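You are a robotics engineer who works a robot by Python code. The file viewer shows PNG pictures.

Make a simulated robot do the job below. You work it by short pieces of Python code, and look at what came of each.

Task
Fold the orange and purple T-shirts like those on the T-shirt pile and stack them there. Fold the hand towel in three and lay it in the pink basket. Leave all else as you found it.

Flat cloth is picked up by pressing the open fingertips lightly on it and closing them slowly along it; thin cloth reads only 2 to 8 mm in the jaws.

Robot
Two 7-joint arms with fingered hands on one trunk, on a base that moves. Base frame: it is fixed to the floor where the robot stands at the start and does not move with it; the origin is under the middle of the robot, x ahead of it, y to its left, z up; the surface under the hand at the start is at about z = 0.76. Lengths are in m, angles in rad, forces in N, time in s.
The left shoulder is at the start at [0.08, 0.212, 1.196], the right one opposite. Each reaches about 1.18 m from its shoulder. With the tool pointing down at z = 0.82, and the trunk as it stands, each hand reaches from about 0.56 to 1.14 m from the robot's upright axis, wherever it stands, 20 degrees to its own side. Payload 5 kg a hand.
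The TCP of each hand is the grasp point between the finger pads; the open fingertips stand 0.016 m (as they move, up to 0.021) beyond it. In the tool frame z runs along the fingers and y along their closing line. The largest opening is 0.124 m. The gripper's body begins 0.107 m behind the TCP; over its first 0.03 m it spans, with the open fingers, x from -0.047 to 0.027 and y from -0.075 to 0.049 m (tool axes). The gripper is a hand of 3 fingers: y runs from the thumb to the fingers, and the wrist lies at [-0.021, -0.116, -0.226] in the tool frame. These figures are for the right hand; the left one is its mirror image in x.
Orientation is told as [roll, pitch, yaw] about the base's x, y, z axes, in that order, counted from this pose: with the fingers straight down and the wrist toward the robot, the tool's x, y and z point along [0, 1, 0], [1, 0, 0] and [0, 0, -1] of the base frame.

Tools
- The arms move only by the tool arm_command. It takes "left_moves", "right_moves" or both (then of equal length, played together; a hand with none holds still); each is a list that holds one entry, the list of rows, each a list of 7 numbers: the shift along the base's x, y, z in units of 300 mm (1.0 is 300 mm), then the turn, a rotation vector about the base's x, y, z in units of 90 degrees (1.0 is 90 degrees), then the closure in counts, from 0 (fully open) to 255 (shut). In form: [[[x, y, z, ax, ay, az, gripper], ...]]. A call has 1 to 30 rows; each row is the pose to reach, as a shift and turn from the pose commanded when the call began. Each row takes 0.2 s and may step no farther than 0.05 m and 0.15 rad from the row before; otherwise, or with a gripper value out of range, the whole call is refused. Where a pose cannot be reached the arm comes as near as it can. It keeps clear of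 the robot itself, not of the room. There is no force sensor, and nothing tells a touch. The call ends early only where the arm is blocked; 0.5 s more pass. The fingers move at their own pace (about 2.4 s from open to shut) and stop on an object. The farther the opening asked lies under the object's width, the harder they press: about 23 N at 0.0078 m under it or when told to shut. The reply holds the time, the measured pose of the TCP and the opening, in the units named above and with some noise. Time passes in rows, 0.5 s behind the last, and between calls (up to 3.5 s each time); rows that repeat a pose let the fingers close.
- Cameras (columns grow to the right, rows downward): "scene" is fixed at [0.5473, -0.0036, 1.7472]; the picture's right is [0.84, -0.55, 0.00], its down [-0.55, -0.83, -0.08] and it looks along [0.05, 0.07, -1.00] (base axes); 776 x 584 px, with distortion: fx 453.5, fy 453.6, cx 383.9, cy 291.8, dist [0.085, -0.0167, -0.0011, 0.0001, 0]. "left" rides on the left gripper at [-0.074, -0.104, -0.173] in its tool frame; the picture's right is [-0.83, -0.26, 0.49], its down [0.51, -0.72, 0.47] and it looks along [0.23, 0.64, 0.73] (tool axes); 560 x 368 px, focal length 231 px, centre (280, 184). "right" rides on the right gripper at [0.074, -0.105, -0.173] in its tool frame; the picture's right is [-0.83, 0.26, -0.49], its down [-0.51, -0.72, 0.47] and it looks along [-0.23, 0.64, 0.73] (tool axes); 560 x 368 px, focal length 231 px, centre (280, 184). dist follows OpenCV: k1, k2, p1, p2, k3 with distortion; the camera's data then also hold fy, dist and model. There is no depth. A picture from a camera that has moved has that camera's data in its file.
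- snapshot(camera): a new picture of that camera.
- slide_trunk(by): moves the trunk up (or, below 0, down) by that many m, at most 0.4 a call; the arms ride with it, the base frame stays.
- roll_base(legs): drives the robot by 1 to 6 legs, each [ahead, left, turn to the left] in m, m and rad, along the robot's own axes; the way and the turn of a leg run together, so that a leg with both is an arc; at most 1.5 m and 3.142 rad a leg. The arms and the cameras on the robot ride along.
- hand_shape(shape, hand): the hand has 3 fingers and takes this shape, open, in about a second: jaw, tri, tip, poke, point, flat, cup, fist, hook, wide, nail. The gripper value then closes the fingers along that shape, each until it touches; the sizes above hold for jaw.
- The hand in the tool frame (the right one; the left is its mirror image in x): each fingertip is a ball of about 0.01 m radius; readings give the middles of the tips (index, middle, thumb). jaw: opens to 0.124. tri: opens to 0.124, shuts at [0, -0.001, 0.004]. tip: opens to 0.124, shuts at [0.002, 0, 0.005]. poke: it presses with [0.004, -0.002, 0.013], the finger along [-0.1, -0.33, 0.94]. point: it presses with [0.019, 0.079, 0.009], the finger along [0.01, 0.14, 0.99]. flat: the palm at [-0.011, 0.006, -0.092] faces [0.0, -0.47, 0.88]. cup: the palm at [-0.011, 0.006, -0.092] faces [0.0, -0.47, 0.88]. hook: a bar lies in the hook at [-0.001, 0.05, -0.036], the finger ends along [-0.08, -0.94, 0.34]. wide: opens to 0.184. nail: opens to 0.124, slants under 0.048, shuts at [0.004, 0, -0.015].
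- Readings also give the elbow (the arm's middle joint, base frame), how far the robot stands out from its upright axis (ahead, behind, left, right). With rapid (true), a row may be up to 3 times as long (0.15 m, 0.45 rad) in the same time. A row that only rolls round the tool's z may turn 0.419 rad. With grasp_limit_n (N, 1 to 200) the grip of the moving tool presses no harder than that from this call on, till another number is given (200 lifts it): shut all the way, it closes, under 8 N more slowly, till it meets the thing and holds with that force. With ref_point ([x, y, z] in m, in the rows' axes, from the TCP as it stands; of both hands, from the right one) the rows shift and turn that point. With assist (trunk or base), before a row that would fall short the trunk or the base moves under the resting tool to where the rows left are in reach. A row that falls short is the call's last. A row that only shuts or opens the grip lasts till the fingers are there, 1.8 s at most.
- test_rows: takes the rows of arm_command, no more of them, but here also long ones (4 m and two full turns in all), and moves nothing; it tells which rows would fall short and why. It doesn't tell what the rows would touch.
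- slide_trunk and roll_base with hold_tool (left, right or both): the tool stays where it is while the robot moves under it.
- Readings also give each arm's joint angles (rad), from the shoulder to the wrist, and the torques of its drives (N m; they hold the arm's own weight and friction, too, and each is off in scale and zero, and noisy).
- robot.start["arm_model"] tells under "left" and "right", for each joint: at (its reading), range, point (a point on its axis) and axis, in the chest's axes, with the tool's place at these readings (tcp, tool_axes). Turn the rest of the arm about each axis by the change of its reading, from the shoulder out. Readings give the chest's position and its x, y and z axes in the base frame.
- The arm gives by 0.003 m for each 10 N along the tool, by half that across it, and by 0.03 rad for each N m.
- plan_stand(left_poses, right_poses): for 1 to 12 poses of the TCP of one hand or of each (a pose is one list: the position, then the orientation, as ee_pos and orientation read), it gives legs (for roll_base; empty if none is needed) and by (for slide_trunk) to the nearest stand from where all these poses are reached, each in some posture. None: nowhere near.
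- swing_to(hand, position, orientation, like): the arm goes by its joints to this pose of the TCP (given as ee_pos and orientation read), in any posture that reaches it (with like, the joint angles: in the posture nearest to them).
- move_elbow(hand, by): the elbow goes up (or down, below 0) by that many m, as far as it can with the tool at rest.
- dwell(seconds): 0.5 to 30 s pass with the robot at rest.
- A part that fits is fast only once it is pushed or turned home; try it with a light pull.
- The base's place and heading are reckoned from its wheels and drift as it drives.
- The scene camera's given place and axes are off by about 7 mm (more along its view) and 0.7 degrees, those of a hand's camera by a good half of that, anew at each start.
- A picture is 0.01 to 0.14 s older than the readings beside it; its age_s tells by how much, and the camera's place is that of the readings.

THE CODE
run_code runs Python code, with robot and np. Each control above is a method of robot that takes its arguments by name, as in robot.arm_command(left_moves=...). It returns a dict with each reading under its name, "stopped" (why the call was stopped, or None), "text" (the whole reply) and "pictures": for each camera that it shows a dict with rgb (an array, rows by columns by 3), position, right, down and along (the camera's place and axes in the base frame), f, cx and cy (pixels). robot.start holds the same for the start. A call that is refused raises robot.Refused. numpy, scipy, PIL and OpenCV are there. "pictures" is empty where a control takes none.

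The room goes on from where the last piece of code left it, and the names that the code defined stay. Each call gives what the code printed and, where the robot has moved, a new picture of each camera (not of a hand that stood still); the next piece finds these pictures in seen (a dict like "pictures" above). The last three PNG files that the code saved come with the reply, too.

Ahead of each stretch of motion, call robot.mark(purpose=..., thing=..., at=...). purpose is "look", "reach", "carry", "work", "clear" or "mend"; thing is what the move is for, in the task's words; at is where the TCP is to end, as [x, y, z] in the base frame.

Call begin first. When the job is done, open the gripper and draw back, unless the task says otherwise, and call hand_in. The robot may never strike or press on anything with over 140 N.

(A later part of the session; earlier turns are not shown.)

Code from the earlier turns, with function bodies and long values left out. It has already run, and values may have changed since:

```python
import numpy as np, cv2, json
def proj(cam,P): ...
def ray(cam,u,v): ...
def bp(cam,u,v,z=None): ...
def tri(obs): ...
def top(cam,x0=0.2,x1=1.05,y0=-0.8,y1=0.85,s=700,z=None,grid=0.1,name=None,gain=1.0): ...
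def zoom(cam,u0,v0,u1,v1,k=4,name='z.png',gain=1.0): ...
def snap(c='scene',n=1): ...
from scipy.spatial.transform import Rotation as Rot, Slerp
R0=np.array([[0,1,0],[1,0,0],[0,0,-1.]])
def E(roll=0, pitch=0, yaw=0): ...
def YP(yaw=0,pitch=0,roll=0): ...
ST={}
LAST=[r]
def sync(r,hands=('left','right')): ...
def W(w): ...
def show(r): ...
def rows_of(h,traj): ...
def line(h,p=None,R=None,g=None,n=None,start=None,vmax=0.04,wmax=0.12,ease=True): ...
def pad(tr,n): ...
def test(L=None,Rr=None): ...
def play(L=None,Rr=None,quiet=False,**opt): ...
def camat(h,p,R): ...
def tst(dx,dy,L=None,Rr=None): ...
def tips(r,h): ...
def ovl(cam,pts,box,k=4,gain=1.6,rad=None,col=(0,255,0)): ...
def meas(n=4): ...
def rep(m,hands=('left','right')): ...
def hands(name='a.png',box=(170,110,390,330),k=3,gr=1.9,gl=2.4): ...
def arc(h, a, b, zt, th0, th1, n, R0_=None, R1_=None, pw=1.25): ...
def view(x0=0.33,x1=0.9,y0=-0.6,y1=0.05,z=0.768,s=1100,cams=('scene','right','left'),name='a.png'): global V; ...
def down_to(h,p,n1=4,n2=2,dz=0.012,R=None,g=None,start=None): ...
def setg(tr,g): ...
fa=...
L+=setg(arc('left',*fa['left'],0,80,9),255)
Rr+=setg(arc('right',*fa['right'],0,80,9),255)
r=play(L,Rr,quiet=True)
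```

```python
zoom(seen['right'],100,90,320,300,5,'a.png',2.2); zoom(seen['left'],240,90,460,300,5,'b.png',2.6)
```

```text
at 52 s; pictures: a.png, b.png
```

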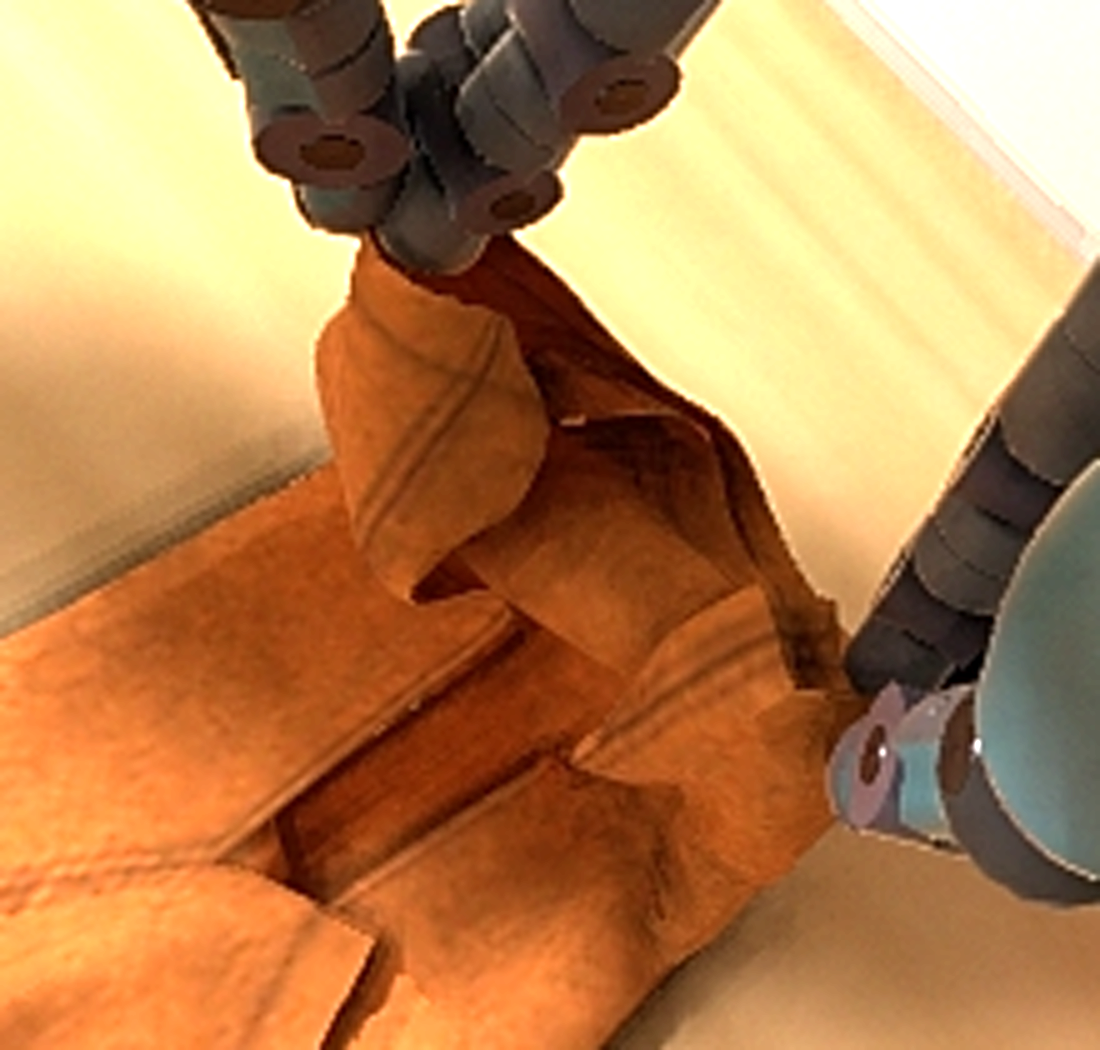

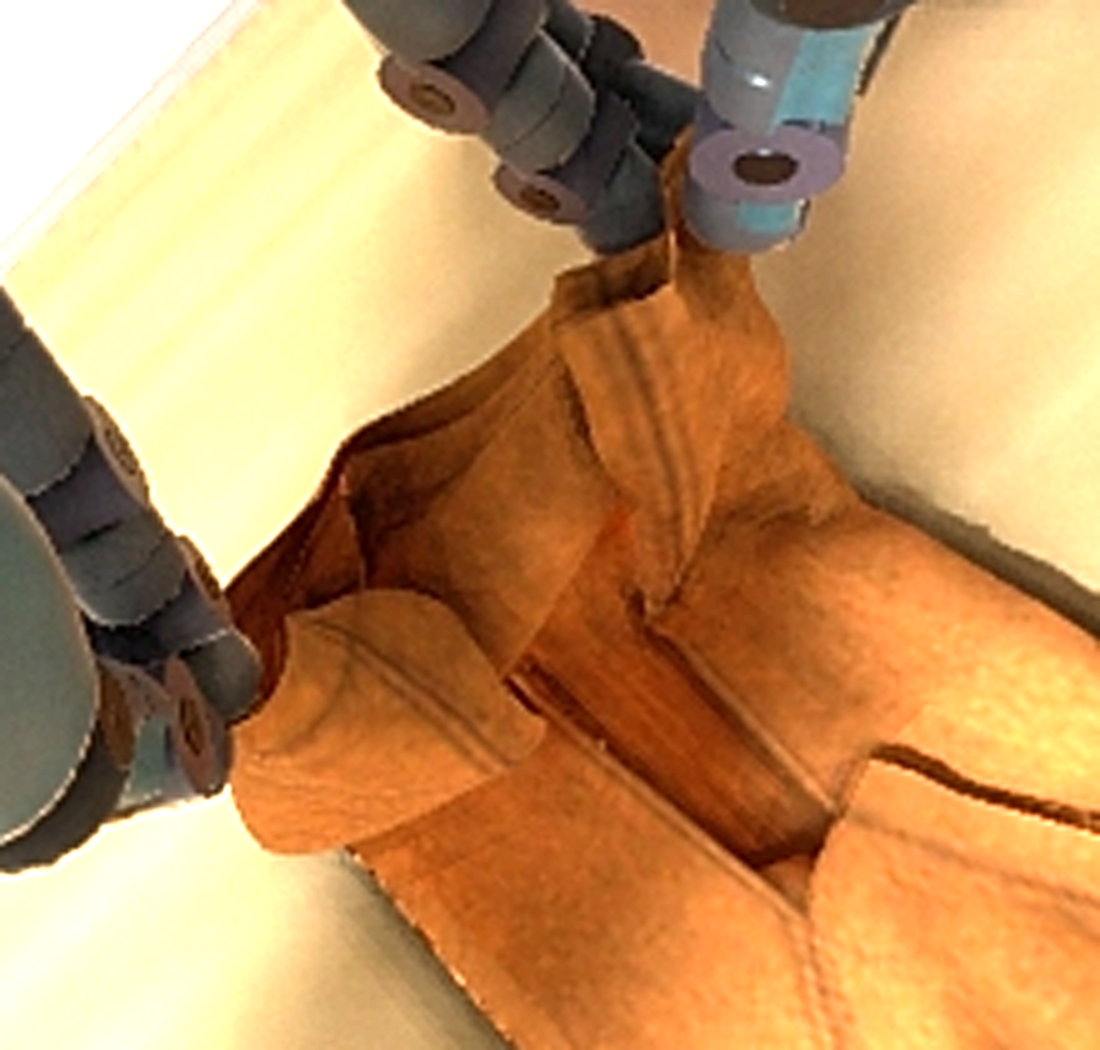

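```python
fa=dict(left=([0.803,-0.1895,0.778],[0.412,-0.174,0.799],0.925),right=([0.803,-0.3235,0.778],[0.412,-0.314,0.799],0.925))
r=play(arc('left',*fa['left'],80,166,9),arc('right',*fa['right'],80,166,9),quiet=True); rep(r)
view(y0=-0.45,y1=-0.05,x0=0.3,x1=0.75,s=1400,z=0.775)
```

```text
left pos [ 0.4179 -0.1755  0.8202] dev mm [ 0.1 -1.3 -1.6] ori [  0.   -0.1 -19.8] w 0.0001 
    tips [[-0.0067, 0.003, 0.005], [0.0161, 0.0009, 0.0042], [0.0039, -0.0065, 0.0031]] tipz [0.8152 0.816  0.8171] tq [23.6  6.3  9.6  6.9 -1.2  0.7  0.2]
right pos [ 0.4173 -0.312   0.8221] dev mm [-0.5  2.1  0.3] ori [-0.3  0.2 19.9] w 0.0000 
    tips [[0.004, 0.0073, 0.0061], [-0.0152, 0.0046, 0.0052], [-0.002, -0.013, 0.0038]] tipz [0.816  0.817  0.8184] tq [23.5  7.9 10.4 11.2 -0.5  1.  -0.1]
at 59 s; pictures: scene, right, left, a.png
```

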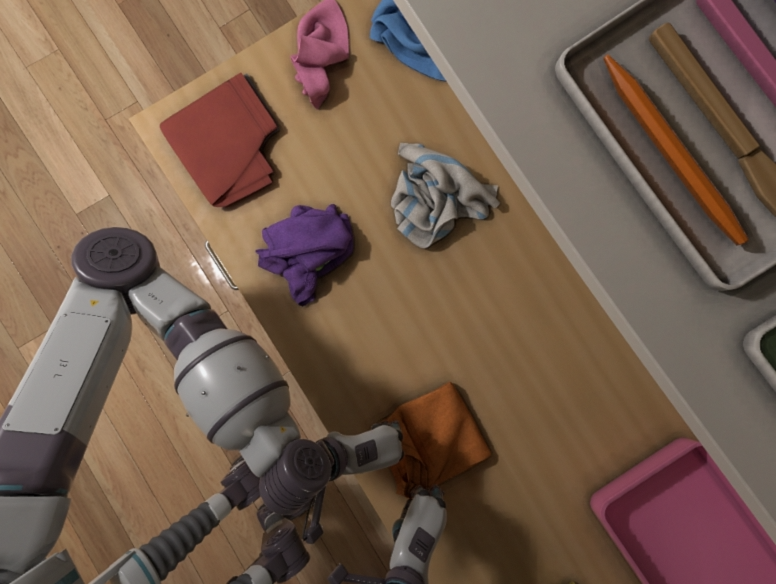

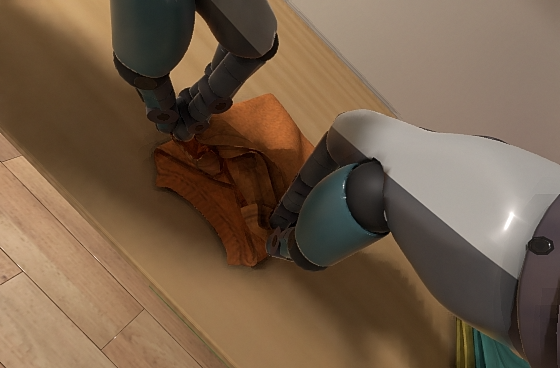

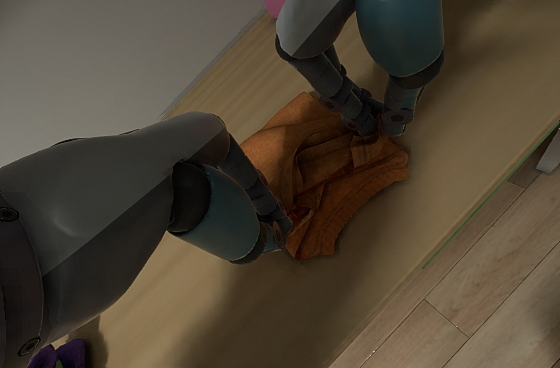

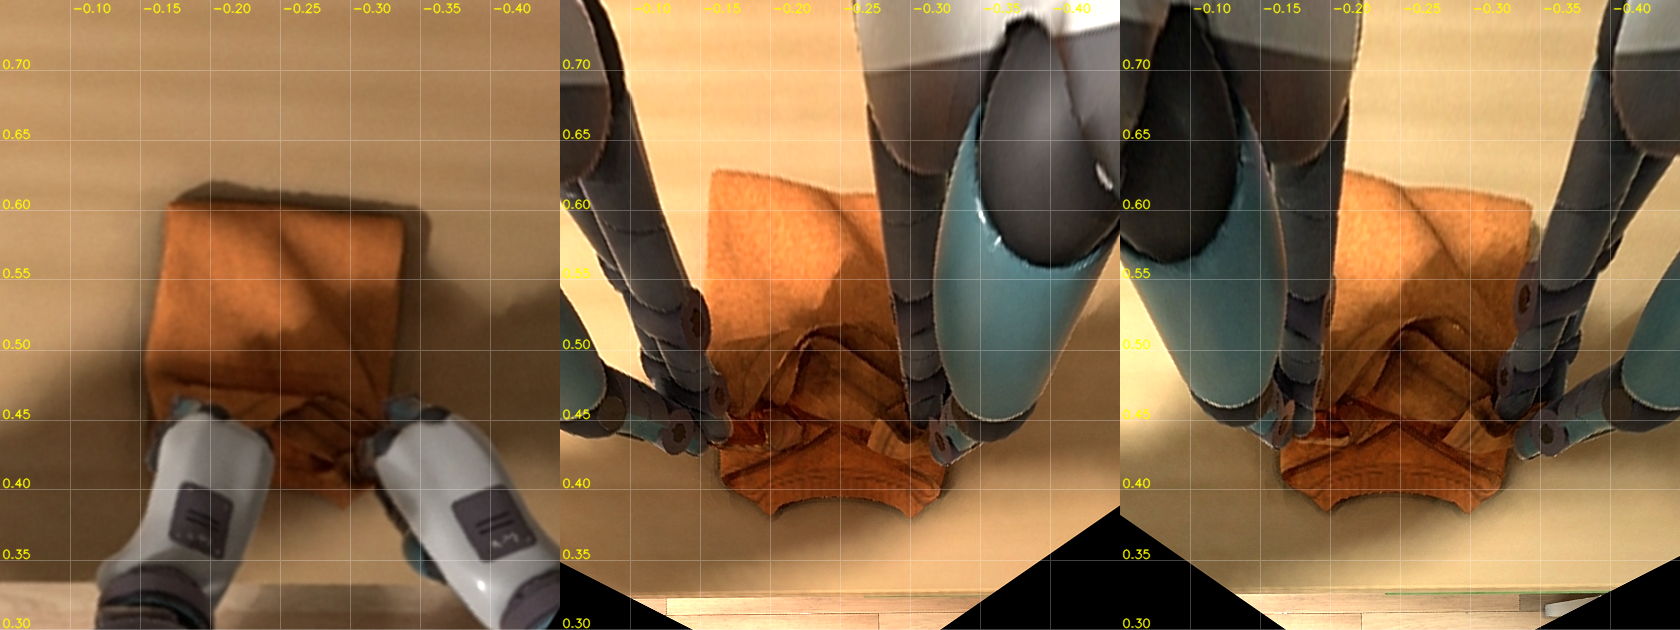

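```python
zoom(V['right'],130,80,330,280,5,'a.png',2.6); zoom(V['left'],230,80,430,280,5,'b.png',3.0); zoom(V['scene'],370,370,510,510,7,'c.png',2.0)
```

```text
at 59 s; pictures: a.png, b.png, c.png
```

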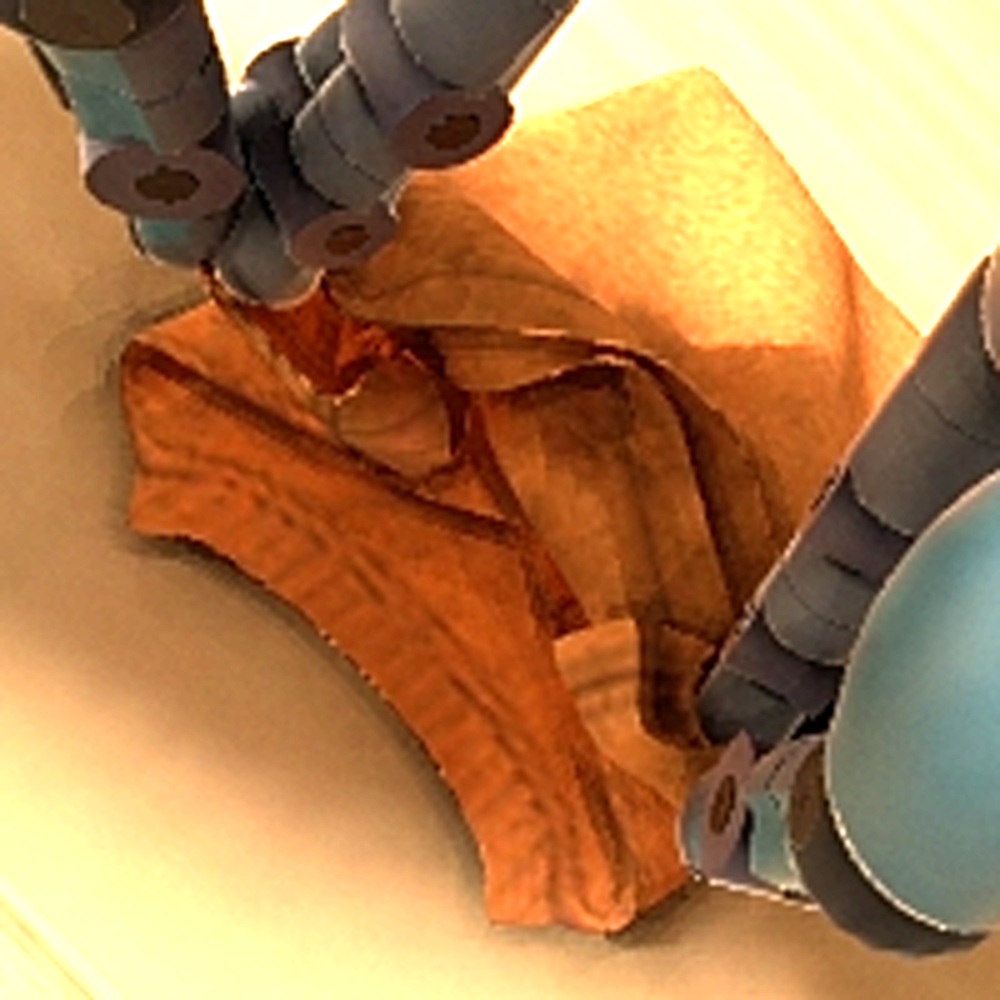

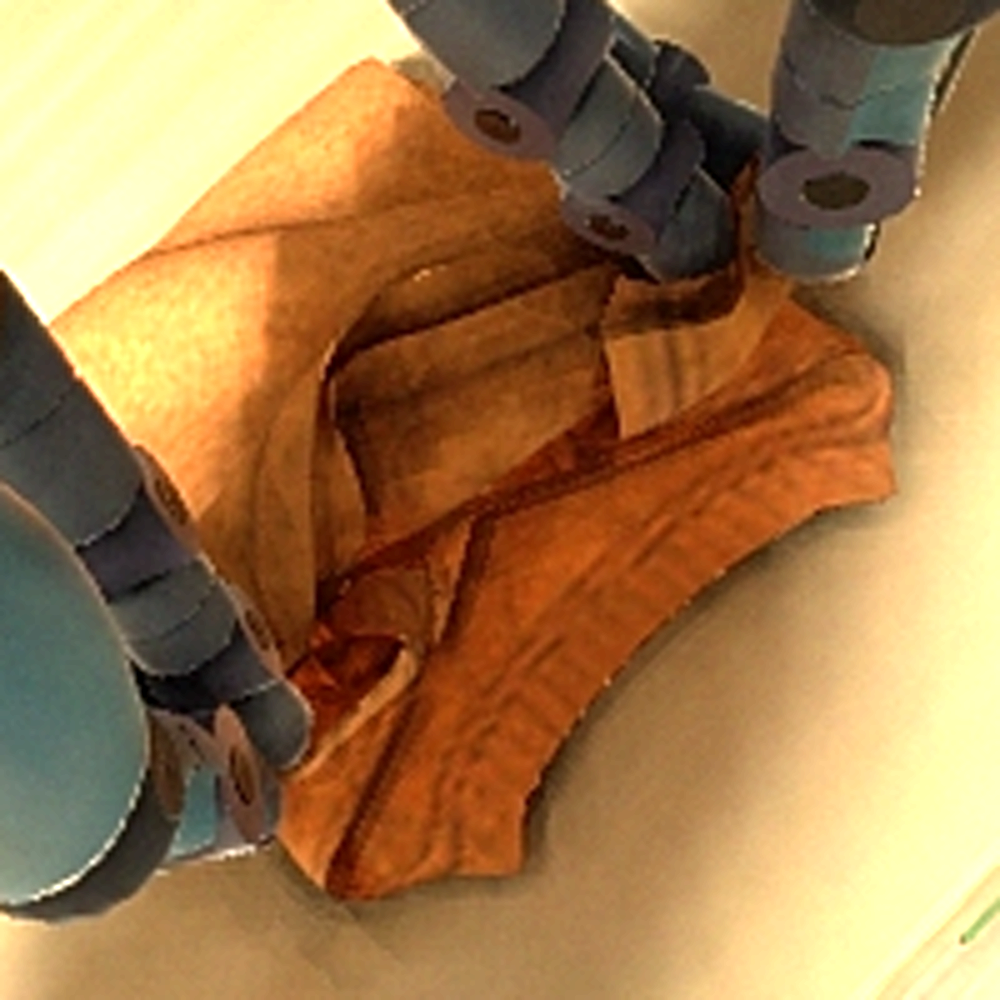

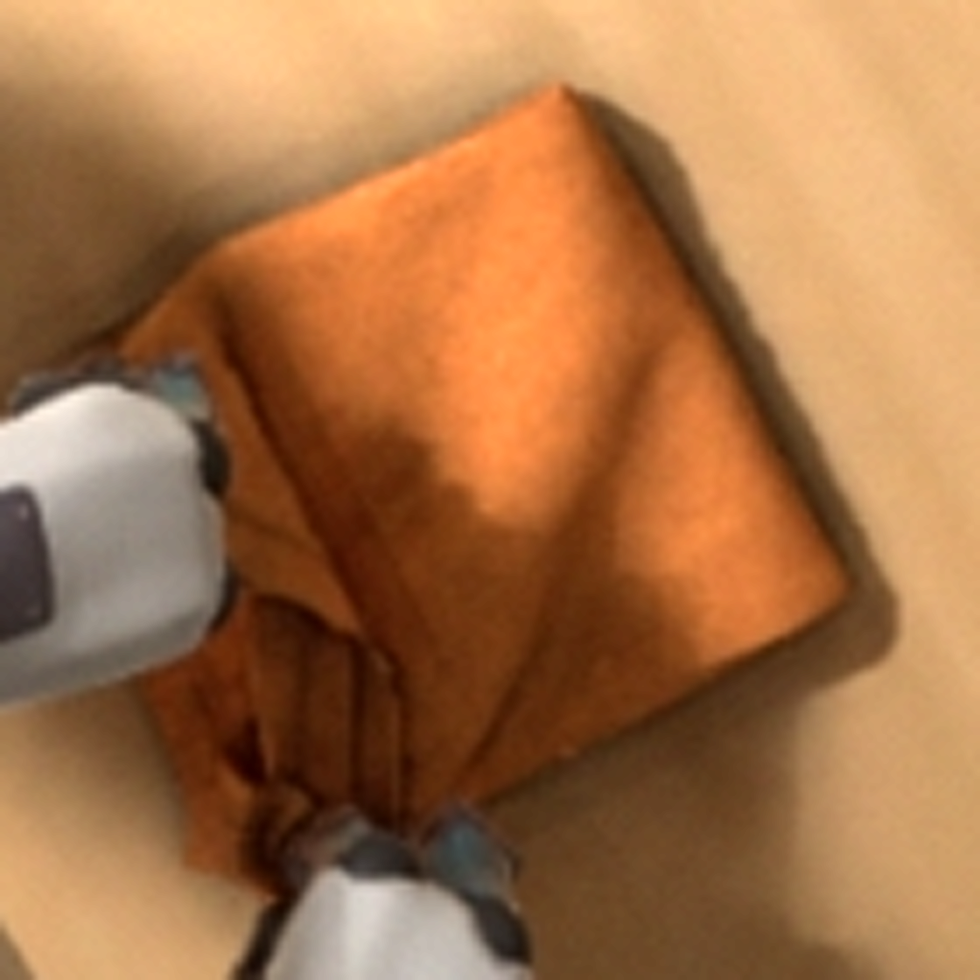

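```python
def TP(yaw,pitch):  # yaw about z after a pitch about the hand's own lateral axis (negative: fingers point away from the wrist side)
    return Rot.from_euler('z',yaw,degrees=True)*Rot.from_euler('y',pitch,degrees=True)
for pt in (-15,-25,-35):
    print(pt); tst(0,0,[([0.408,-0.170,0.797],TP(-20,pt)),([0.37,-0.16,0.80],TP(-20,pt))],[([0.412,-0.318,0.797],TP(20,pt)),([0.37,-0.33,0.80],TP(20,pt))])
print(LAST[0]['left_joint angles'],LAST[0]['right_joint angles'],LAST[0]['left_elbow'],LAST[0]['right_elbow'])
```

```text
-15
    ['left hand would fall short: row 1, 2 (row 1: joint 4 at its end (1 is at the shoulder); short by 0.011 m and 0.122 rad; the last pose is in reach with the trunk moved by 0.05 m; with assist the robot looks for a place from which the rows are in reach)', 'right hand would fall short: row 2 (row 2: joint 4 at its end (1 is at the shoulder); short by 0.044 m and 0.0 rad; the last pose is in reach with the trunk moved by 0.05 m; with assist the robot looks for a place from which the rows are in reach)']
-25
    ['left hand would fall short: row 1, 2 (row 1: joint 4 at its end (1 is at the shoulder); short by 0.018 m and 0.279 rad; the last pose is in reach with the trunk moved by 0.05 m; with assist the robot looks for a place from which the rows are in reach)', 'right hand would fall short: row 1, 2 (row 1: joint 4 at its end (1 is at the shoulder); short by 0.013 m and 0.227 rad; the last pose is in reach with the trunk moved by 0.05 m; with assist the robot looks for a place from which the rows are in reach)']
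-35
    ['left hand would fall short: row 1, 2 (row 1: joint 4 at its end (1 is at the shoulder); short by 0.021 m and 0.471 rad; the last pose is in reach with the trunk moved by 0.05 m; with assist the robot looks for a place from which the rows are in reach)', 'right hand would fall short: row 1, 2 (row 1: joint 4 at its end (1 is at the shoulder); short by 0.017 m and 0.401 rad; the last pose is in reach with the trunk moved by 0.05 m; with assist the robot looks for a place from which the rows are in reach)']
[1.332, 0.901, -1.196, 2.47, 0.517, -1.443, 1.072] [0.904, 0.614, -0.723, 2.457, 0.398, -1.674, 0.693] [0.2304, 0.312, 0.9801] [0.1518, -0.7204, 0.8264]
at 59 s; pictures: scene
```

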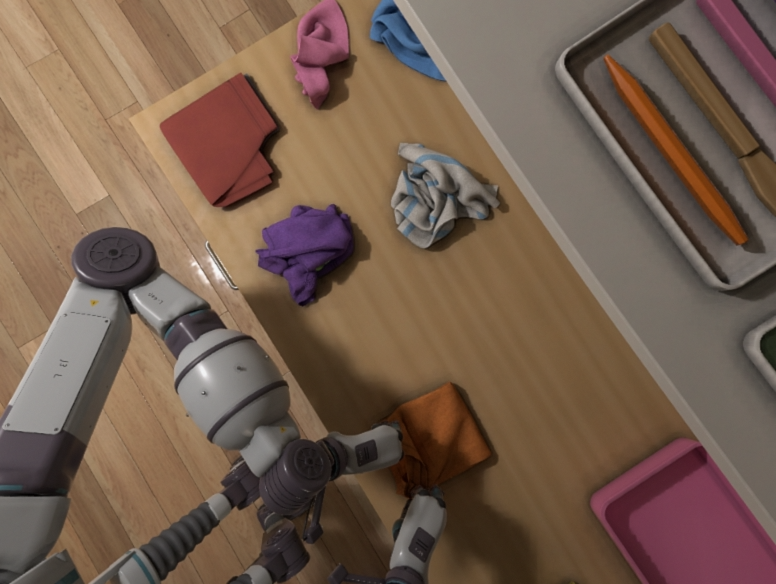

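```python
r=robot.slide_trunk(by=0.1,hold_tool='both'); show(r); print(r['chest position'],r['chest axes'],r['trunk travel left (down, up)'])
for pt in (-25,-35):
    print(pt); tst(0,0,[([0.408,-0.170,0.797],TP(-20,pt)),([0.37,-0.16,0.80],TP(-20,pt))],[([0.412,-0.318,0.797],TP(20,pt)),([0.37,-0.33,0.80],TP(20,pt))])
```

```text
t 60.7 stopped None
  left [ 0.4172 -0.176   0.8189] [  0.    0.2 -20.1] w 0.0001 cmd [ 0.4178 -0.1742  0.8218] q [1.121, 0.887, -1.353, 2.286, 0.353, -1.236, 1.096] elb [0.1893, 0.3049, 1.0687]
  right [ 0.4179 -0.3142  0.8192] [-0.2  0.3 19.9] w 0.0 cmd [ 0.4178 -0.3141  0.8218] q [0.665, 0.663, -0.82, 2.276, 0.291, -1.4, 0.695] elb [0.09, -0.7372, 0.9348]
[-0.0629, -0.251, 1.3089] [[0.9338, -0.0047, -0.3578], [0.005, 1.0, 0.0], [0.3578, -0.0018, 0.9338]] [-0.49, 0.073]
-25
    ['every row is in reach']
-35
    ['every row is in reach']
at 61 s; pictures: scene
```

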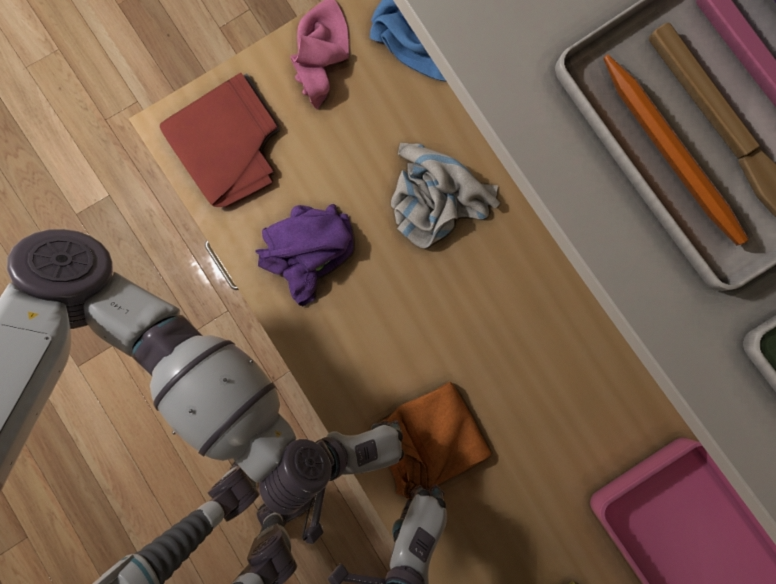

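```python
for h in ST: ST[h]['p'][2]-=0.001
L=line('left',[0.408,-0.168,0.797],TP(-20,-30),n=5); Rr=line('right',[0.412,-0.319,0.797],TP(20,-30),n=5)
r=play(L,Rr,quiet=True); rep(r)
robot.mark(purpose='clear',thing='orange T-shirt',at=[0.38,-0.32,0.85])
L=line('left',[0.400,-0.166,0.802],g=W(0.03),n=4,ease=False); Rr=line('right',[0.404,-0.321,0.802],g=W(0.03),n=4,ease=False)
L+=line('left',[0.368,-0.160,0.803],n=2,start=L[-1],ease=False); Rr+=line('right',[0.372,-0.327,0.803],n=2,start=Rr[-1],ease=False)
L+=line('left',[0.365,-0.155,0.835],TP(-20,-22),n=2,start=L[-1],ease=False); Rr+=line('right',[0.368,-0.332,0.835],TP(20,-22),n=2,start=Rr[-1],ease=False)
L+=line('left',[0.39,-0.155,0.87],TP(-20,-12),n=2,start=L[-1],ease=False); Rr+=line('right',[0.39,-0.335,0.87],TP(20,-12),n=2,start=Rr[-1],ease=False)
r=play(L,Rr,quiet=True); rep(r)
view(y0=-0.45,y1=-0.05,x0=0.3,x1=0.75,s=1400,z=0.78)
```

```text
left pos [ 0.407  -0.1709  0.7954] dev mm [-1.  -2.9 -1.6] ori [ -0.1 -30.  -20.2] w 0.0001 
    tips [[-0.0063, 0.0031, 0.0052], [0.0161, 0.0009, 0.0042], [0.0039, -0.0065, 0.0031]] tipz [0.7925 0.7922 0.7895] tq [15.6  9.6  8.8 12.2 -1.9  0.4  0.3]
right pos [ 0.412  -0.3148  0.7972] dev mm [0.  4.2 0.2] ori [ -0.2 -29.8  20.2] w 0.0000 
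    tips [[0.004, 0.0073, 0.0061], [-0.0144, 0.0032, 0.0045], [-0.001, -0.013, 0.0038]] tipz [0.7955 0.7949 0.7874] tq [11.9 10.9  8.2 16.8 -0.8  1.1 -0. ]
left pos [ 0.3894 -0.1553  0.8693] dev mm [-0.6 -0.3 -0.7] ori [  0.  -11.9 -19.9] w 0.0305 
    tips [[-0.009, 0.024, 0.0053], [0.0161, 0.0249, 0.0049], [0.0009, -0.0259, 0.0033]] tipz [0.869  0.8696 0.8607] tq [20.4  9.4  9.7  9.8 -1.7  0.7  0.3]
right pos [ 0.3898 -0.3323  0.8707] dev mm [-0.2  2.7  0.7] ori [ -0.2 -11.8  20. ] w 0.0291 
    tips [[0.008, 0.0234, 0.0049], [-0.015, 0.0251, 0.005], [-0.0008, -0.0258, 0.0024]] tipz [0.8707 0.871  0.8631] tq [17.3 13.1  9.8 14.4 -0.8  1.4 -0. ]
at 65 s; pictures: scene, right, left, a.png
```

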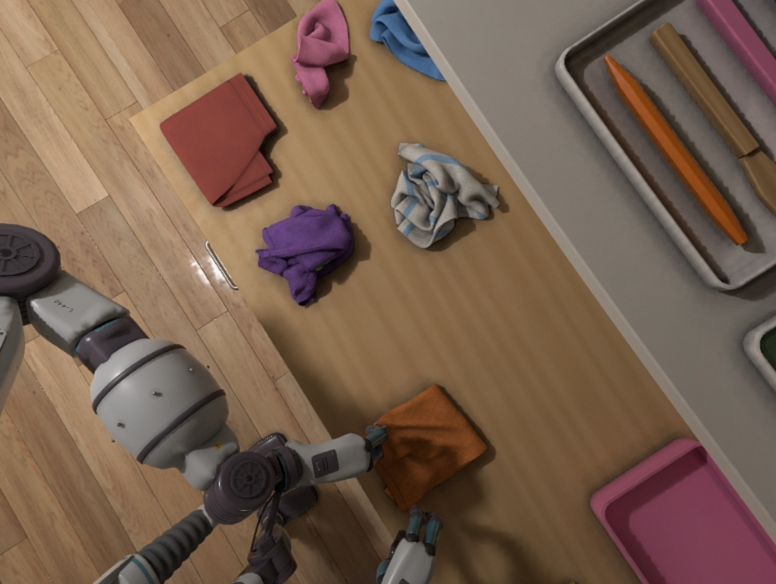

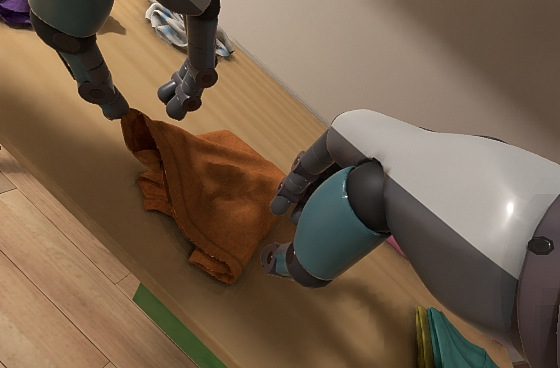

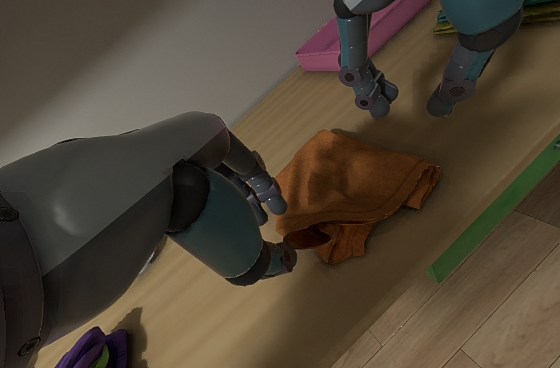

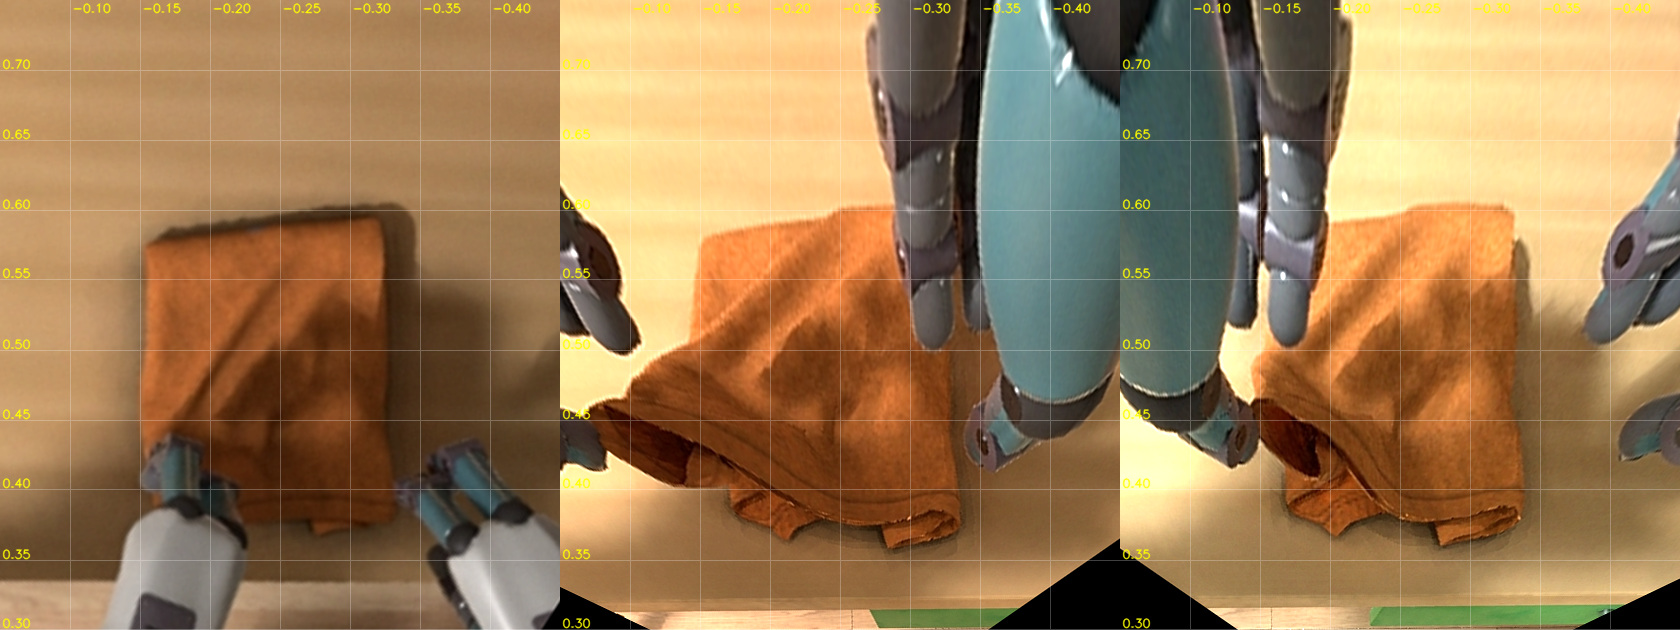

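```python
zoom(V['right'],60,50,260,250,5,'a.png',2.2); zoom(V['left'],230,170,400,290,7,'b.png',2.8)
```

```text
at 65 s; pictures: a.png, b.png
```

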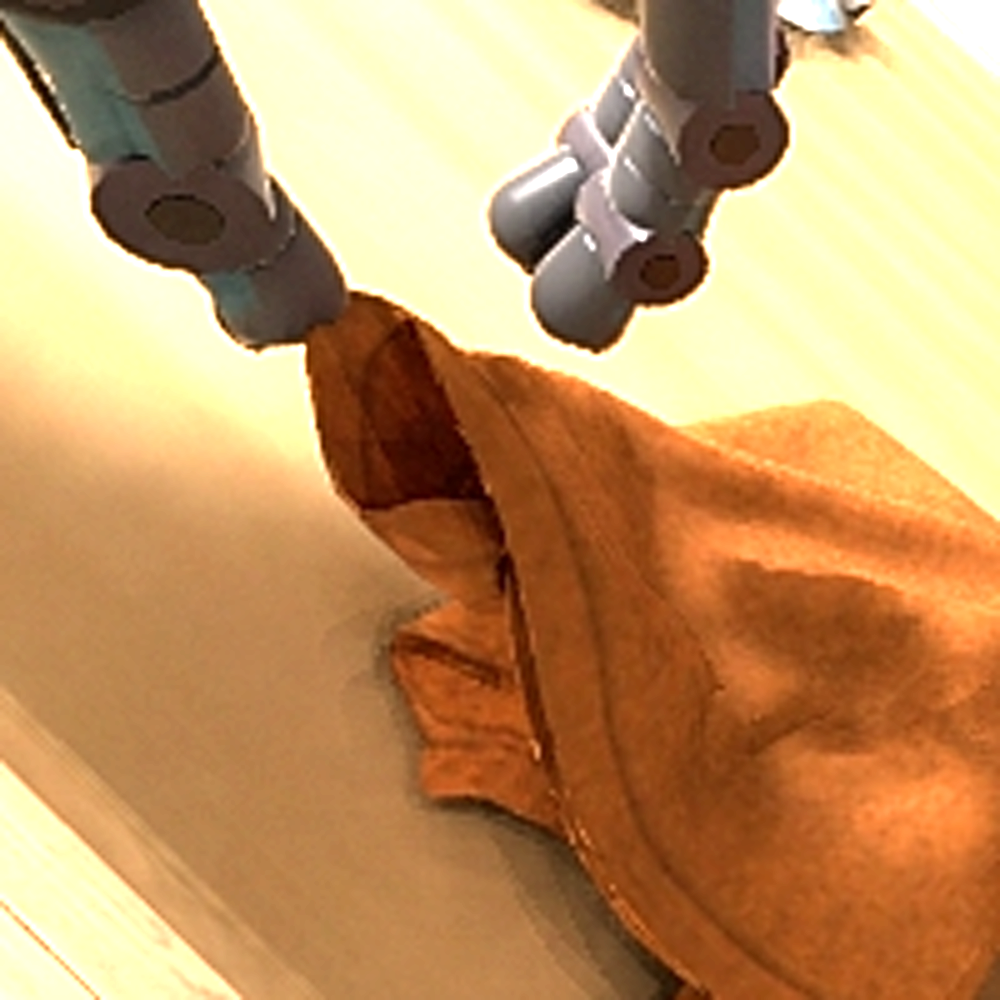

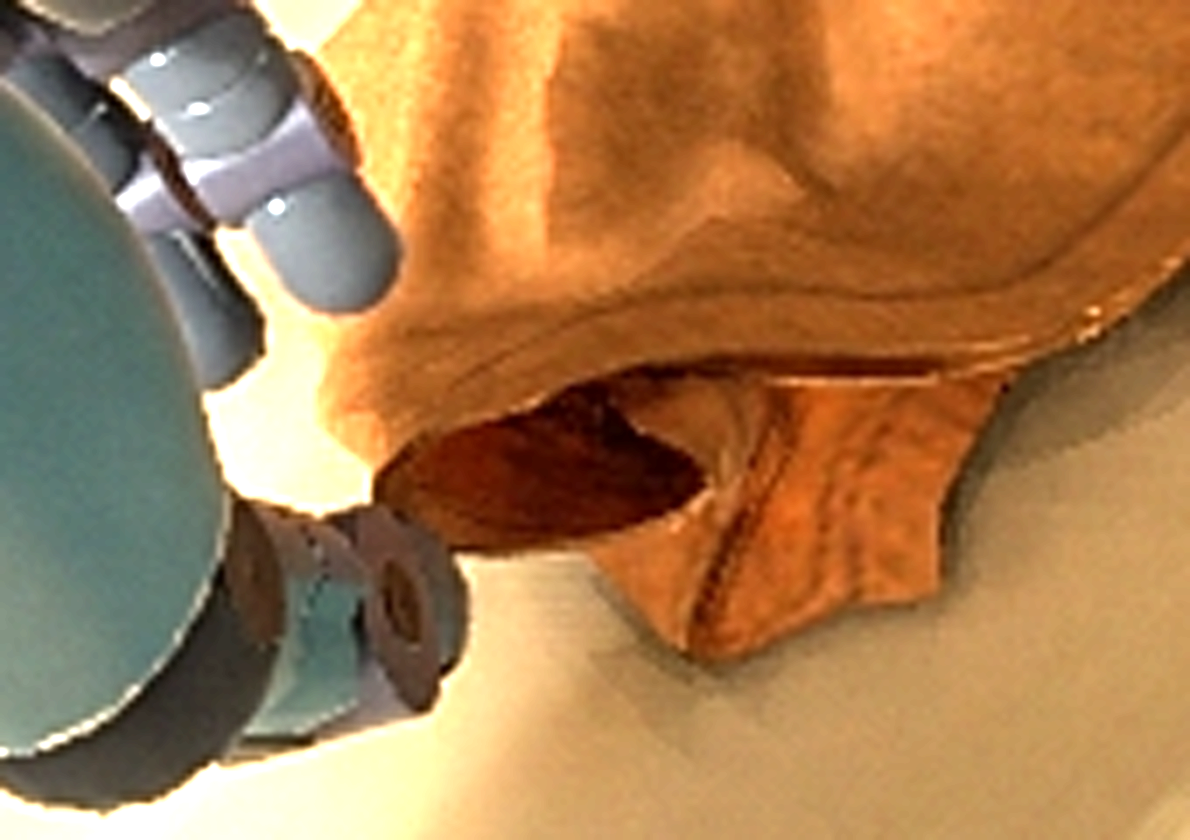

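```python
robot.mark(purpose='mend',thing='orange T-shirt',at=[0.385,-0.168,0.782])
L=line('left',[0.403,-0.172,0.781],TP(-20,3),n=6)
L+=line('left',[0.384,-0.165,0.782],g=W(0.07),n=6,start=L[-1],ease=False)
r=play(L,None,quiet=True); rep(r,['left'])
zoom(snap('right'),60,100,260,300,5,'a.png',2.2); zoom(snap('left'),200,150,400,330,6,'b.png',2.8)
```

```text
left pos [ 0.3858 -0.1673  0.7856] dev mm [ 1.8 -2.3  3.6] ori [  0.    2.5 -19.9] w 0.0723 
    tips [[-0.008, 0.0502, 0.0046], [0.0152, 0.0478, 0.0038], [-0.0007, -0.045, 0.004]] tipz [0.7788 0.7797 0.7835] tq [20.7  7.2  8.4  7.9 -0.6  0.4  0.1]
at 68 s; pictures: scene, left, a.png, b.png
```

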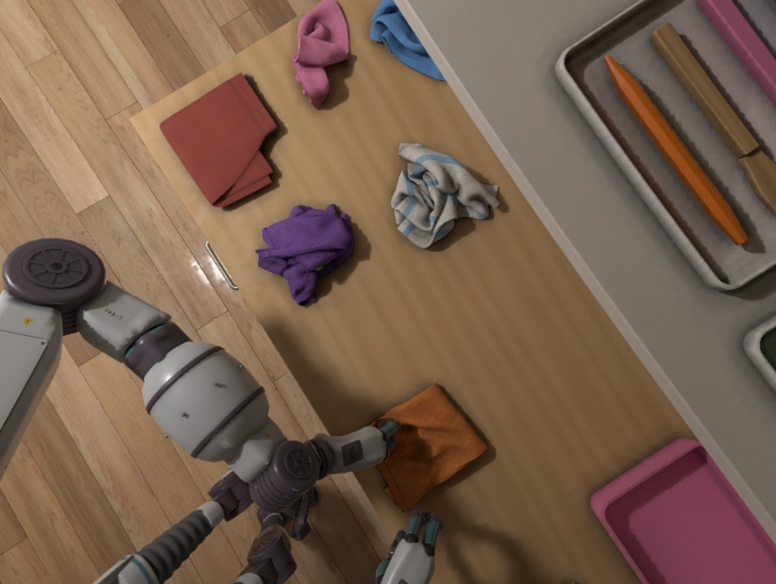

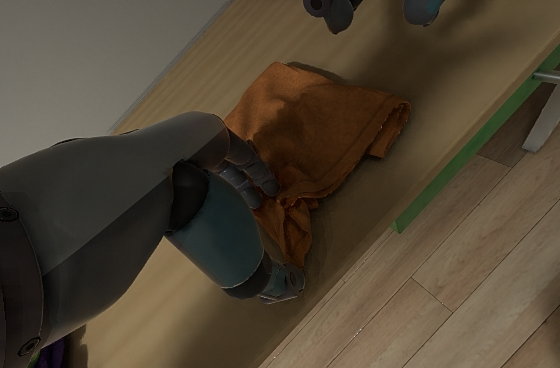

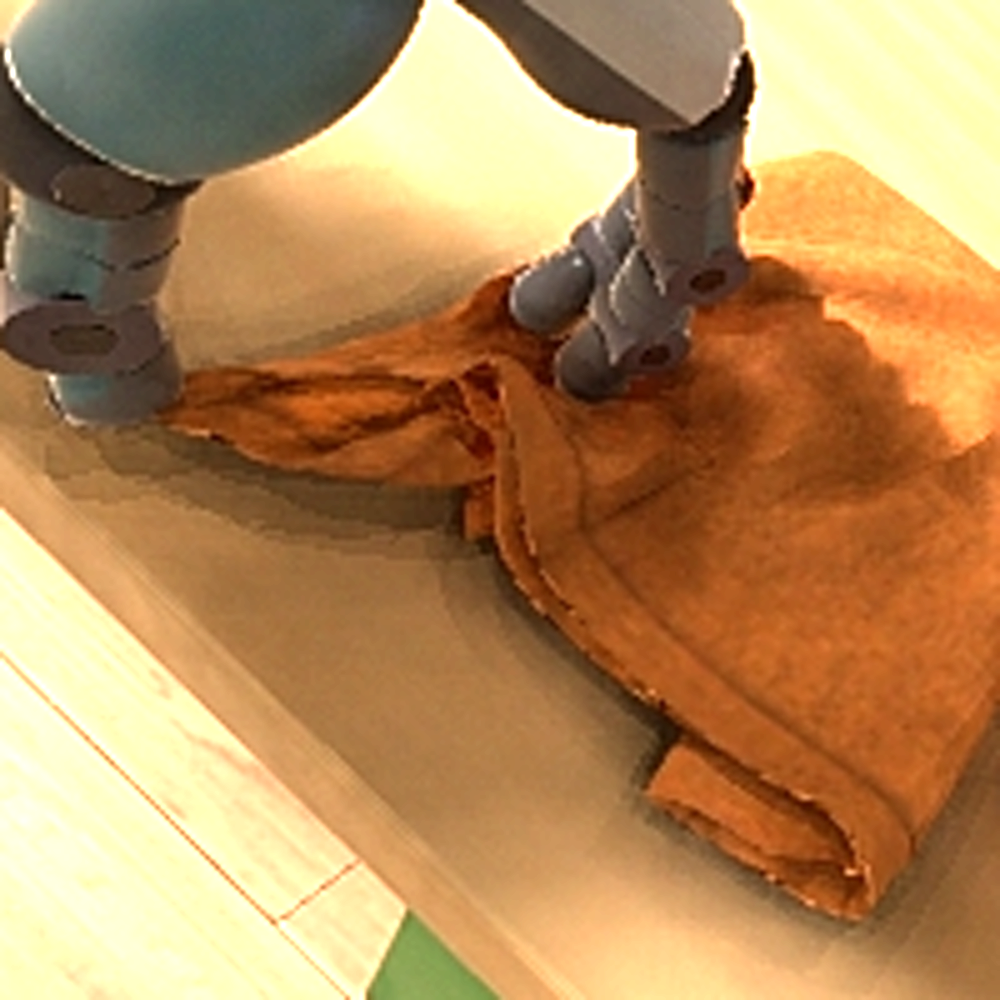

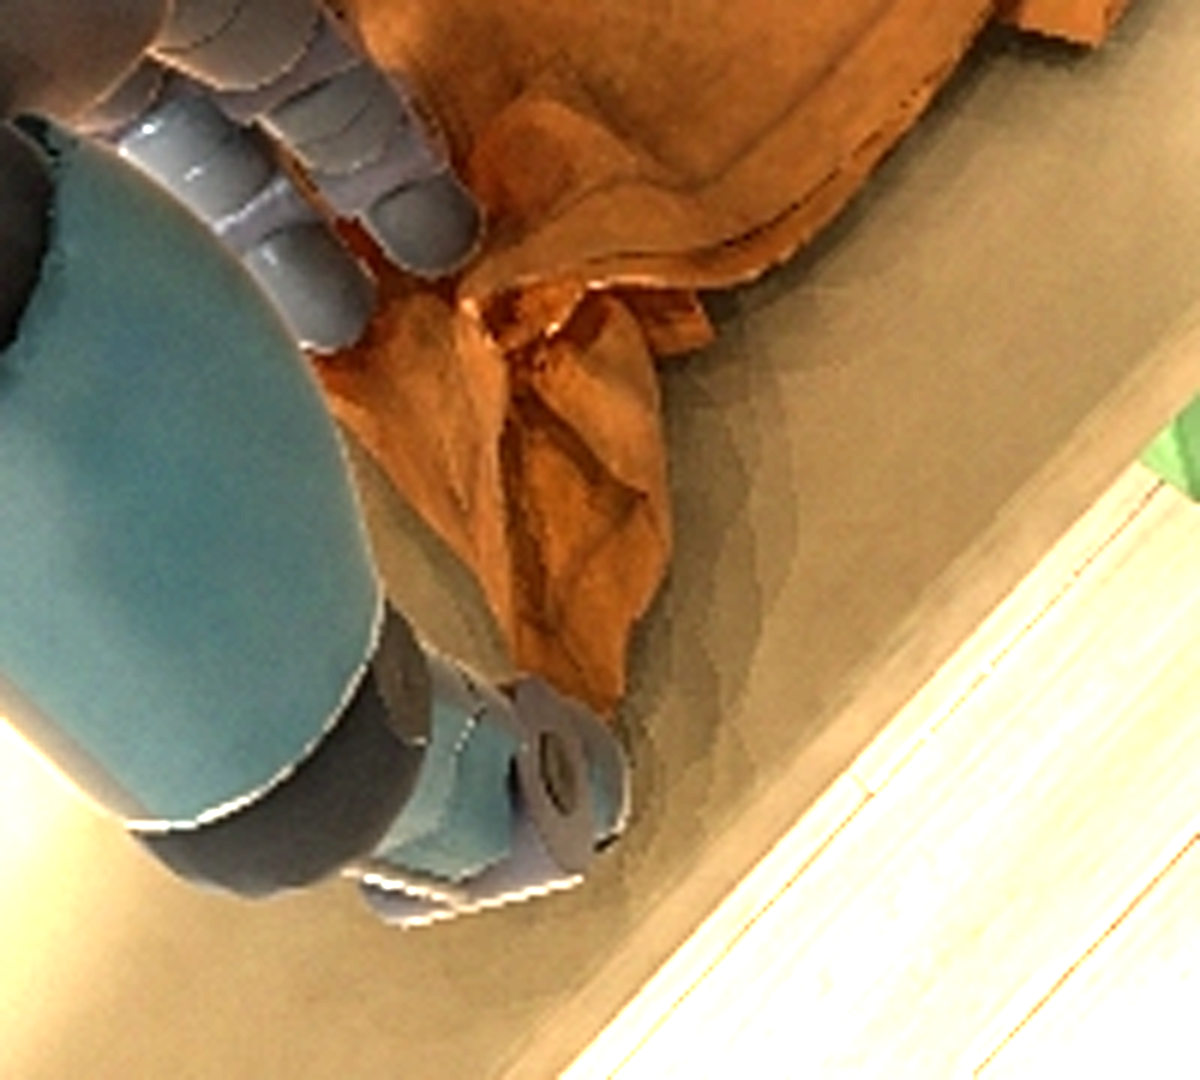

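```python
def TR(yaw,pitch=0,roll=0): # roll about the hand's closing line, then pitch, then yaw
    return Rot.from_euler('z',yaw,degrees=True)*Rot.from_euler('y',pitch,degrees=True)*Rot.from_euler('x',roll,degrees=True)
def tcp_for(R,tipw,tipt):  # TCP position that puts the tool point tipt at the world point tipw
    return np.array(tipw)-R.as_matrix()@R0@np.array(tipt)
RL=TR(-20,0,-30); RR=TR(25,0,18)
print('tool z left',(RL.as_matrix()@R0)[:,2].round(2),'right',(RR.as_matrix()@R0)[:,2].round(2))
pl=tcp_for(RL,[0.388,-0.148,0.803],[0,-0.036,0.003]); pr_=tcp_for(RR,[0.402,-0.198,0.776],[0.008,0.02,0.005])
print(pl,pr_)
L=line('left',[0.392,-0.166,0.80],g=W(0.06),n=2,ease=False); L+=line('left',pl,RL,g=W(0.05),n=6,start=L[-1])
Rr=line('right',[0.39,-0.30,0.85],n=3,g=W(0.02)); Rr+=down_to('right',pr_,R=RR,g=W(0.02),n1=7,n2=2,start=Rr[-1])
test(L,Rr)
```

```text
tool z left [-0.17 -0.47 -0.87] right [-0.13  0.28 -0.95]
[ 0.42234196 -0.15890319  0.80559808] [ 0.3877423  -0.21474829  0.77828315]
every row is in reach
left fingertips at the last pose, as now bent (base frame): [[0.466, -0.187, 0.805], [0.471, -0.167, 0.794], [0.378, -0.147, 0.802]]
right fingertips at the last pose, as now bent (base frame): [[0.406, -0.195, 0.777], [0.416, -0.214, 0.77], [0.364, -0.224, 0.776]]
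at 68 s; pictures: scene
```

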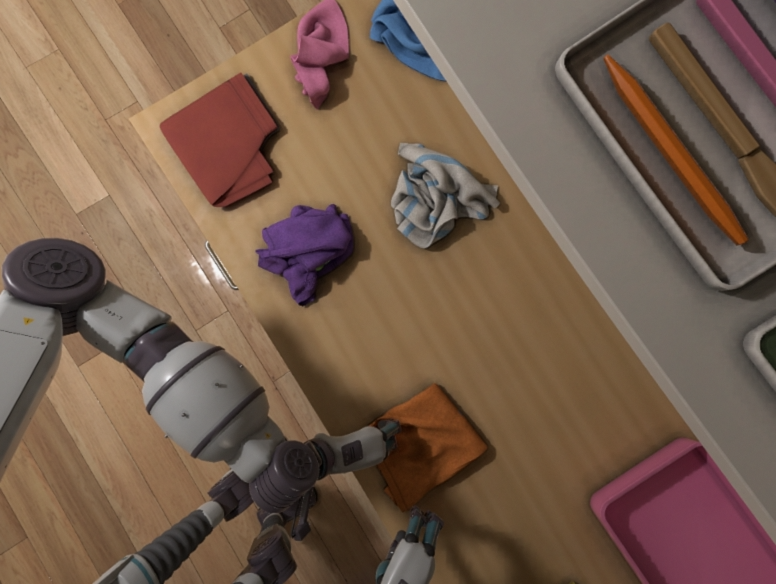

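```python
RL=TR(-10,0,-30); RR=TR(35,0,4)
pl=tcp_for(RL,[0.385,-0.140,0.805],[0,-0.036,0.003])
L=line('left',[0.390,-0.166,0.80],g=W(0.06),n=2,ease=False); L+=line('left',pl,RL,g=W(0.05),n=6,start=L[-1])
Rr=line('right',[0.39,-0.25,0.83],RR,n=8,g=W(0.02))
r=play(L,Rr,quiet=True); rep(r)
view(y0=-0.35,y1=-0.1,x0=0.32,x1=0.62,s=2000,z=0.78,name='c.png')
zoom(V['right'],120,110,320,310,5,'a.png',2.2); zoom(V['left'],200,130,420,330,5,'b.png',2.8)
```

```text
left pos [ 0.4204 -0.147   0.8077] dev mm [-0.3 -2.2  0.1] ori [-29.9   0.1 -10.3] w 0.0493 
    tips [[-0.0083, 0.0356, 0.0047], [0.0156, 0.0355, 0.0051], [-0.0001, -0.0363, 0.0025]] tipz [0.8077 0.7955 0.8056] tq [20.4 12.7 11.4  9.8 -0.5  1.5  0.1]
right pos [ 0.3904 -0.2479  0.8308] dev mm [0.4 2.1 0.8] ori [ 4.   0.2 34.8] w 0.0214 
    tips [[0.0079, 0.0195, 0.0047], [-0.0146, 0.0196, 0.0054], [0.0, -0.021, 0.0031]] tipz [0.8266 0.8243 0.8278] tq [24.2  7.  11.3 14.4 -0.2  1.3 -0. ]
at 71 s; pictures: scene, right, left, c.png, a.png, b.png
```

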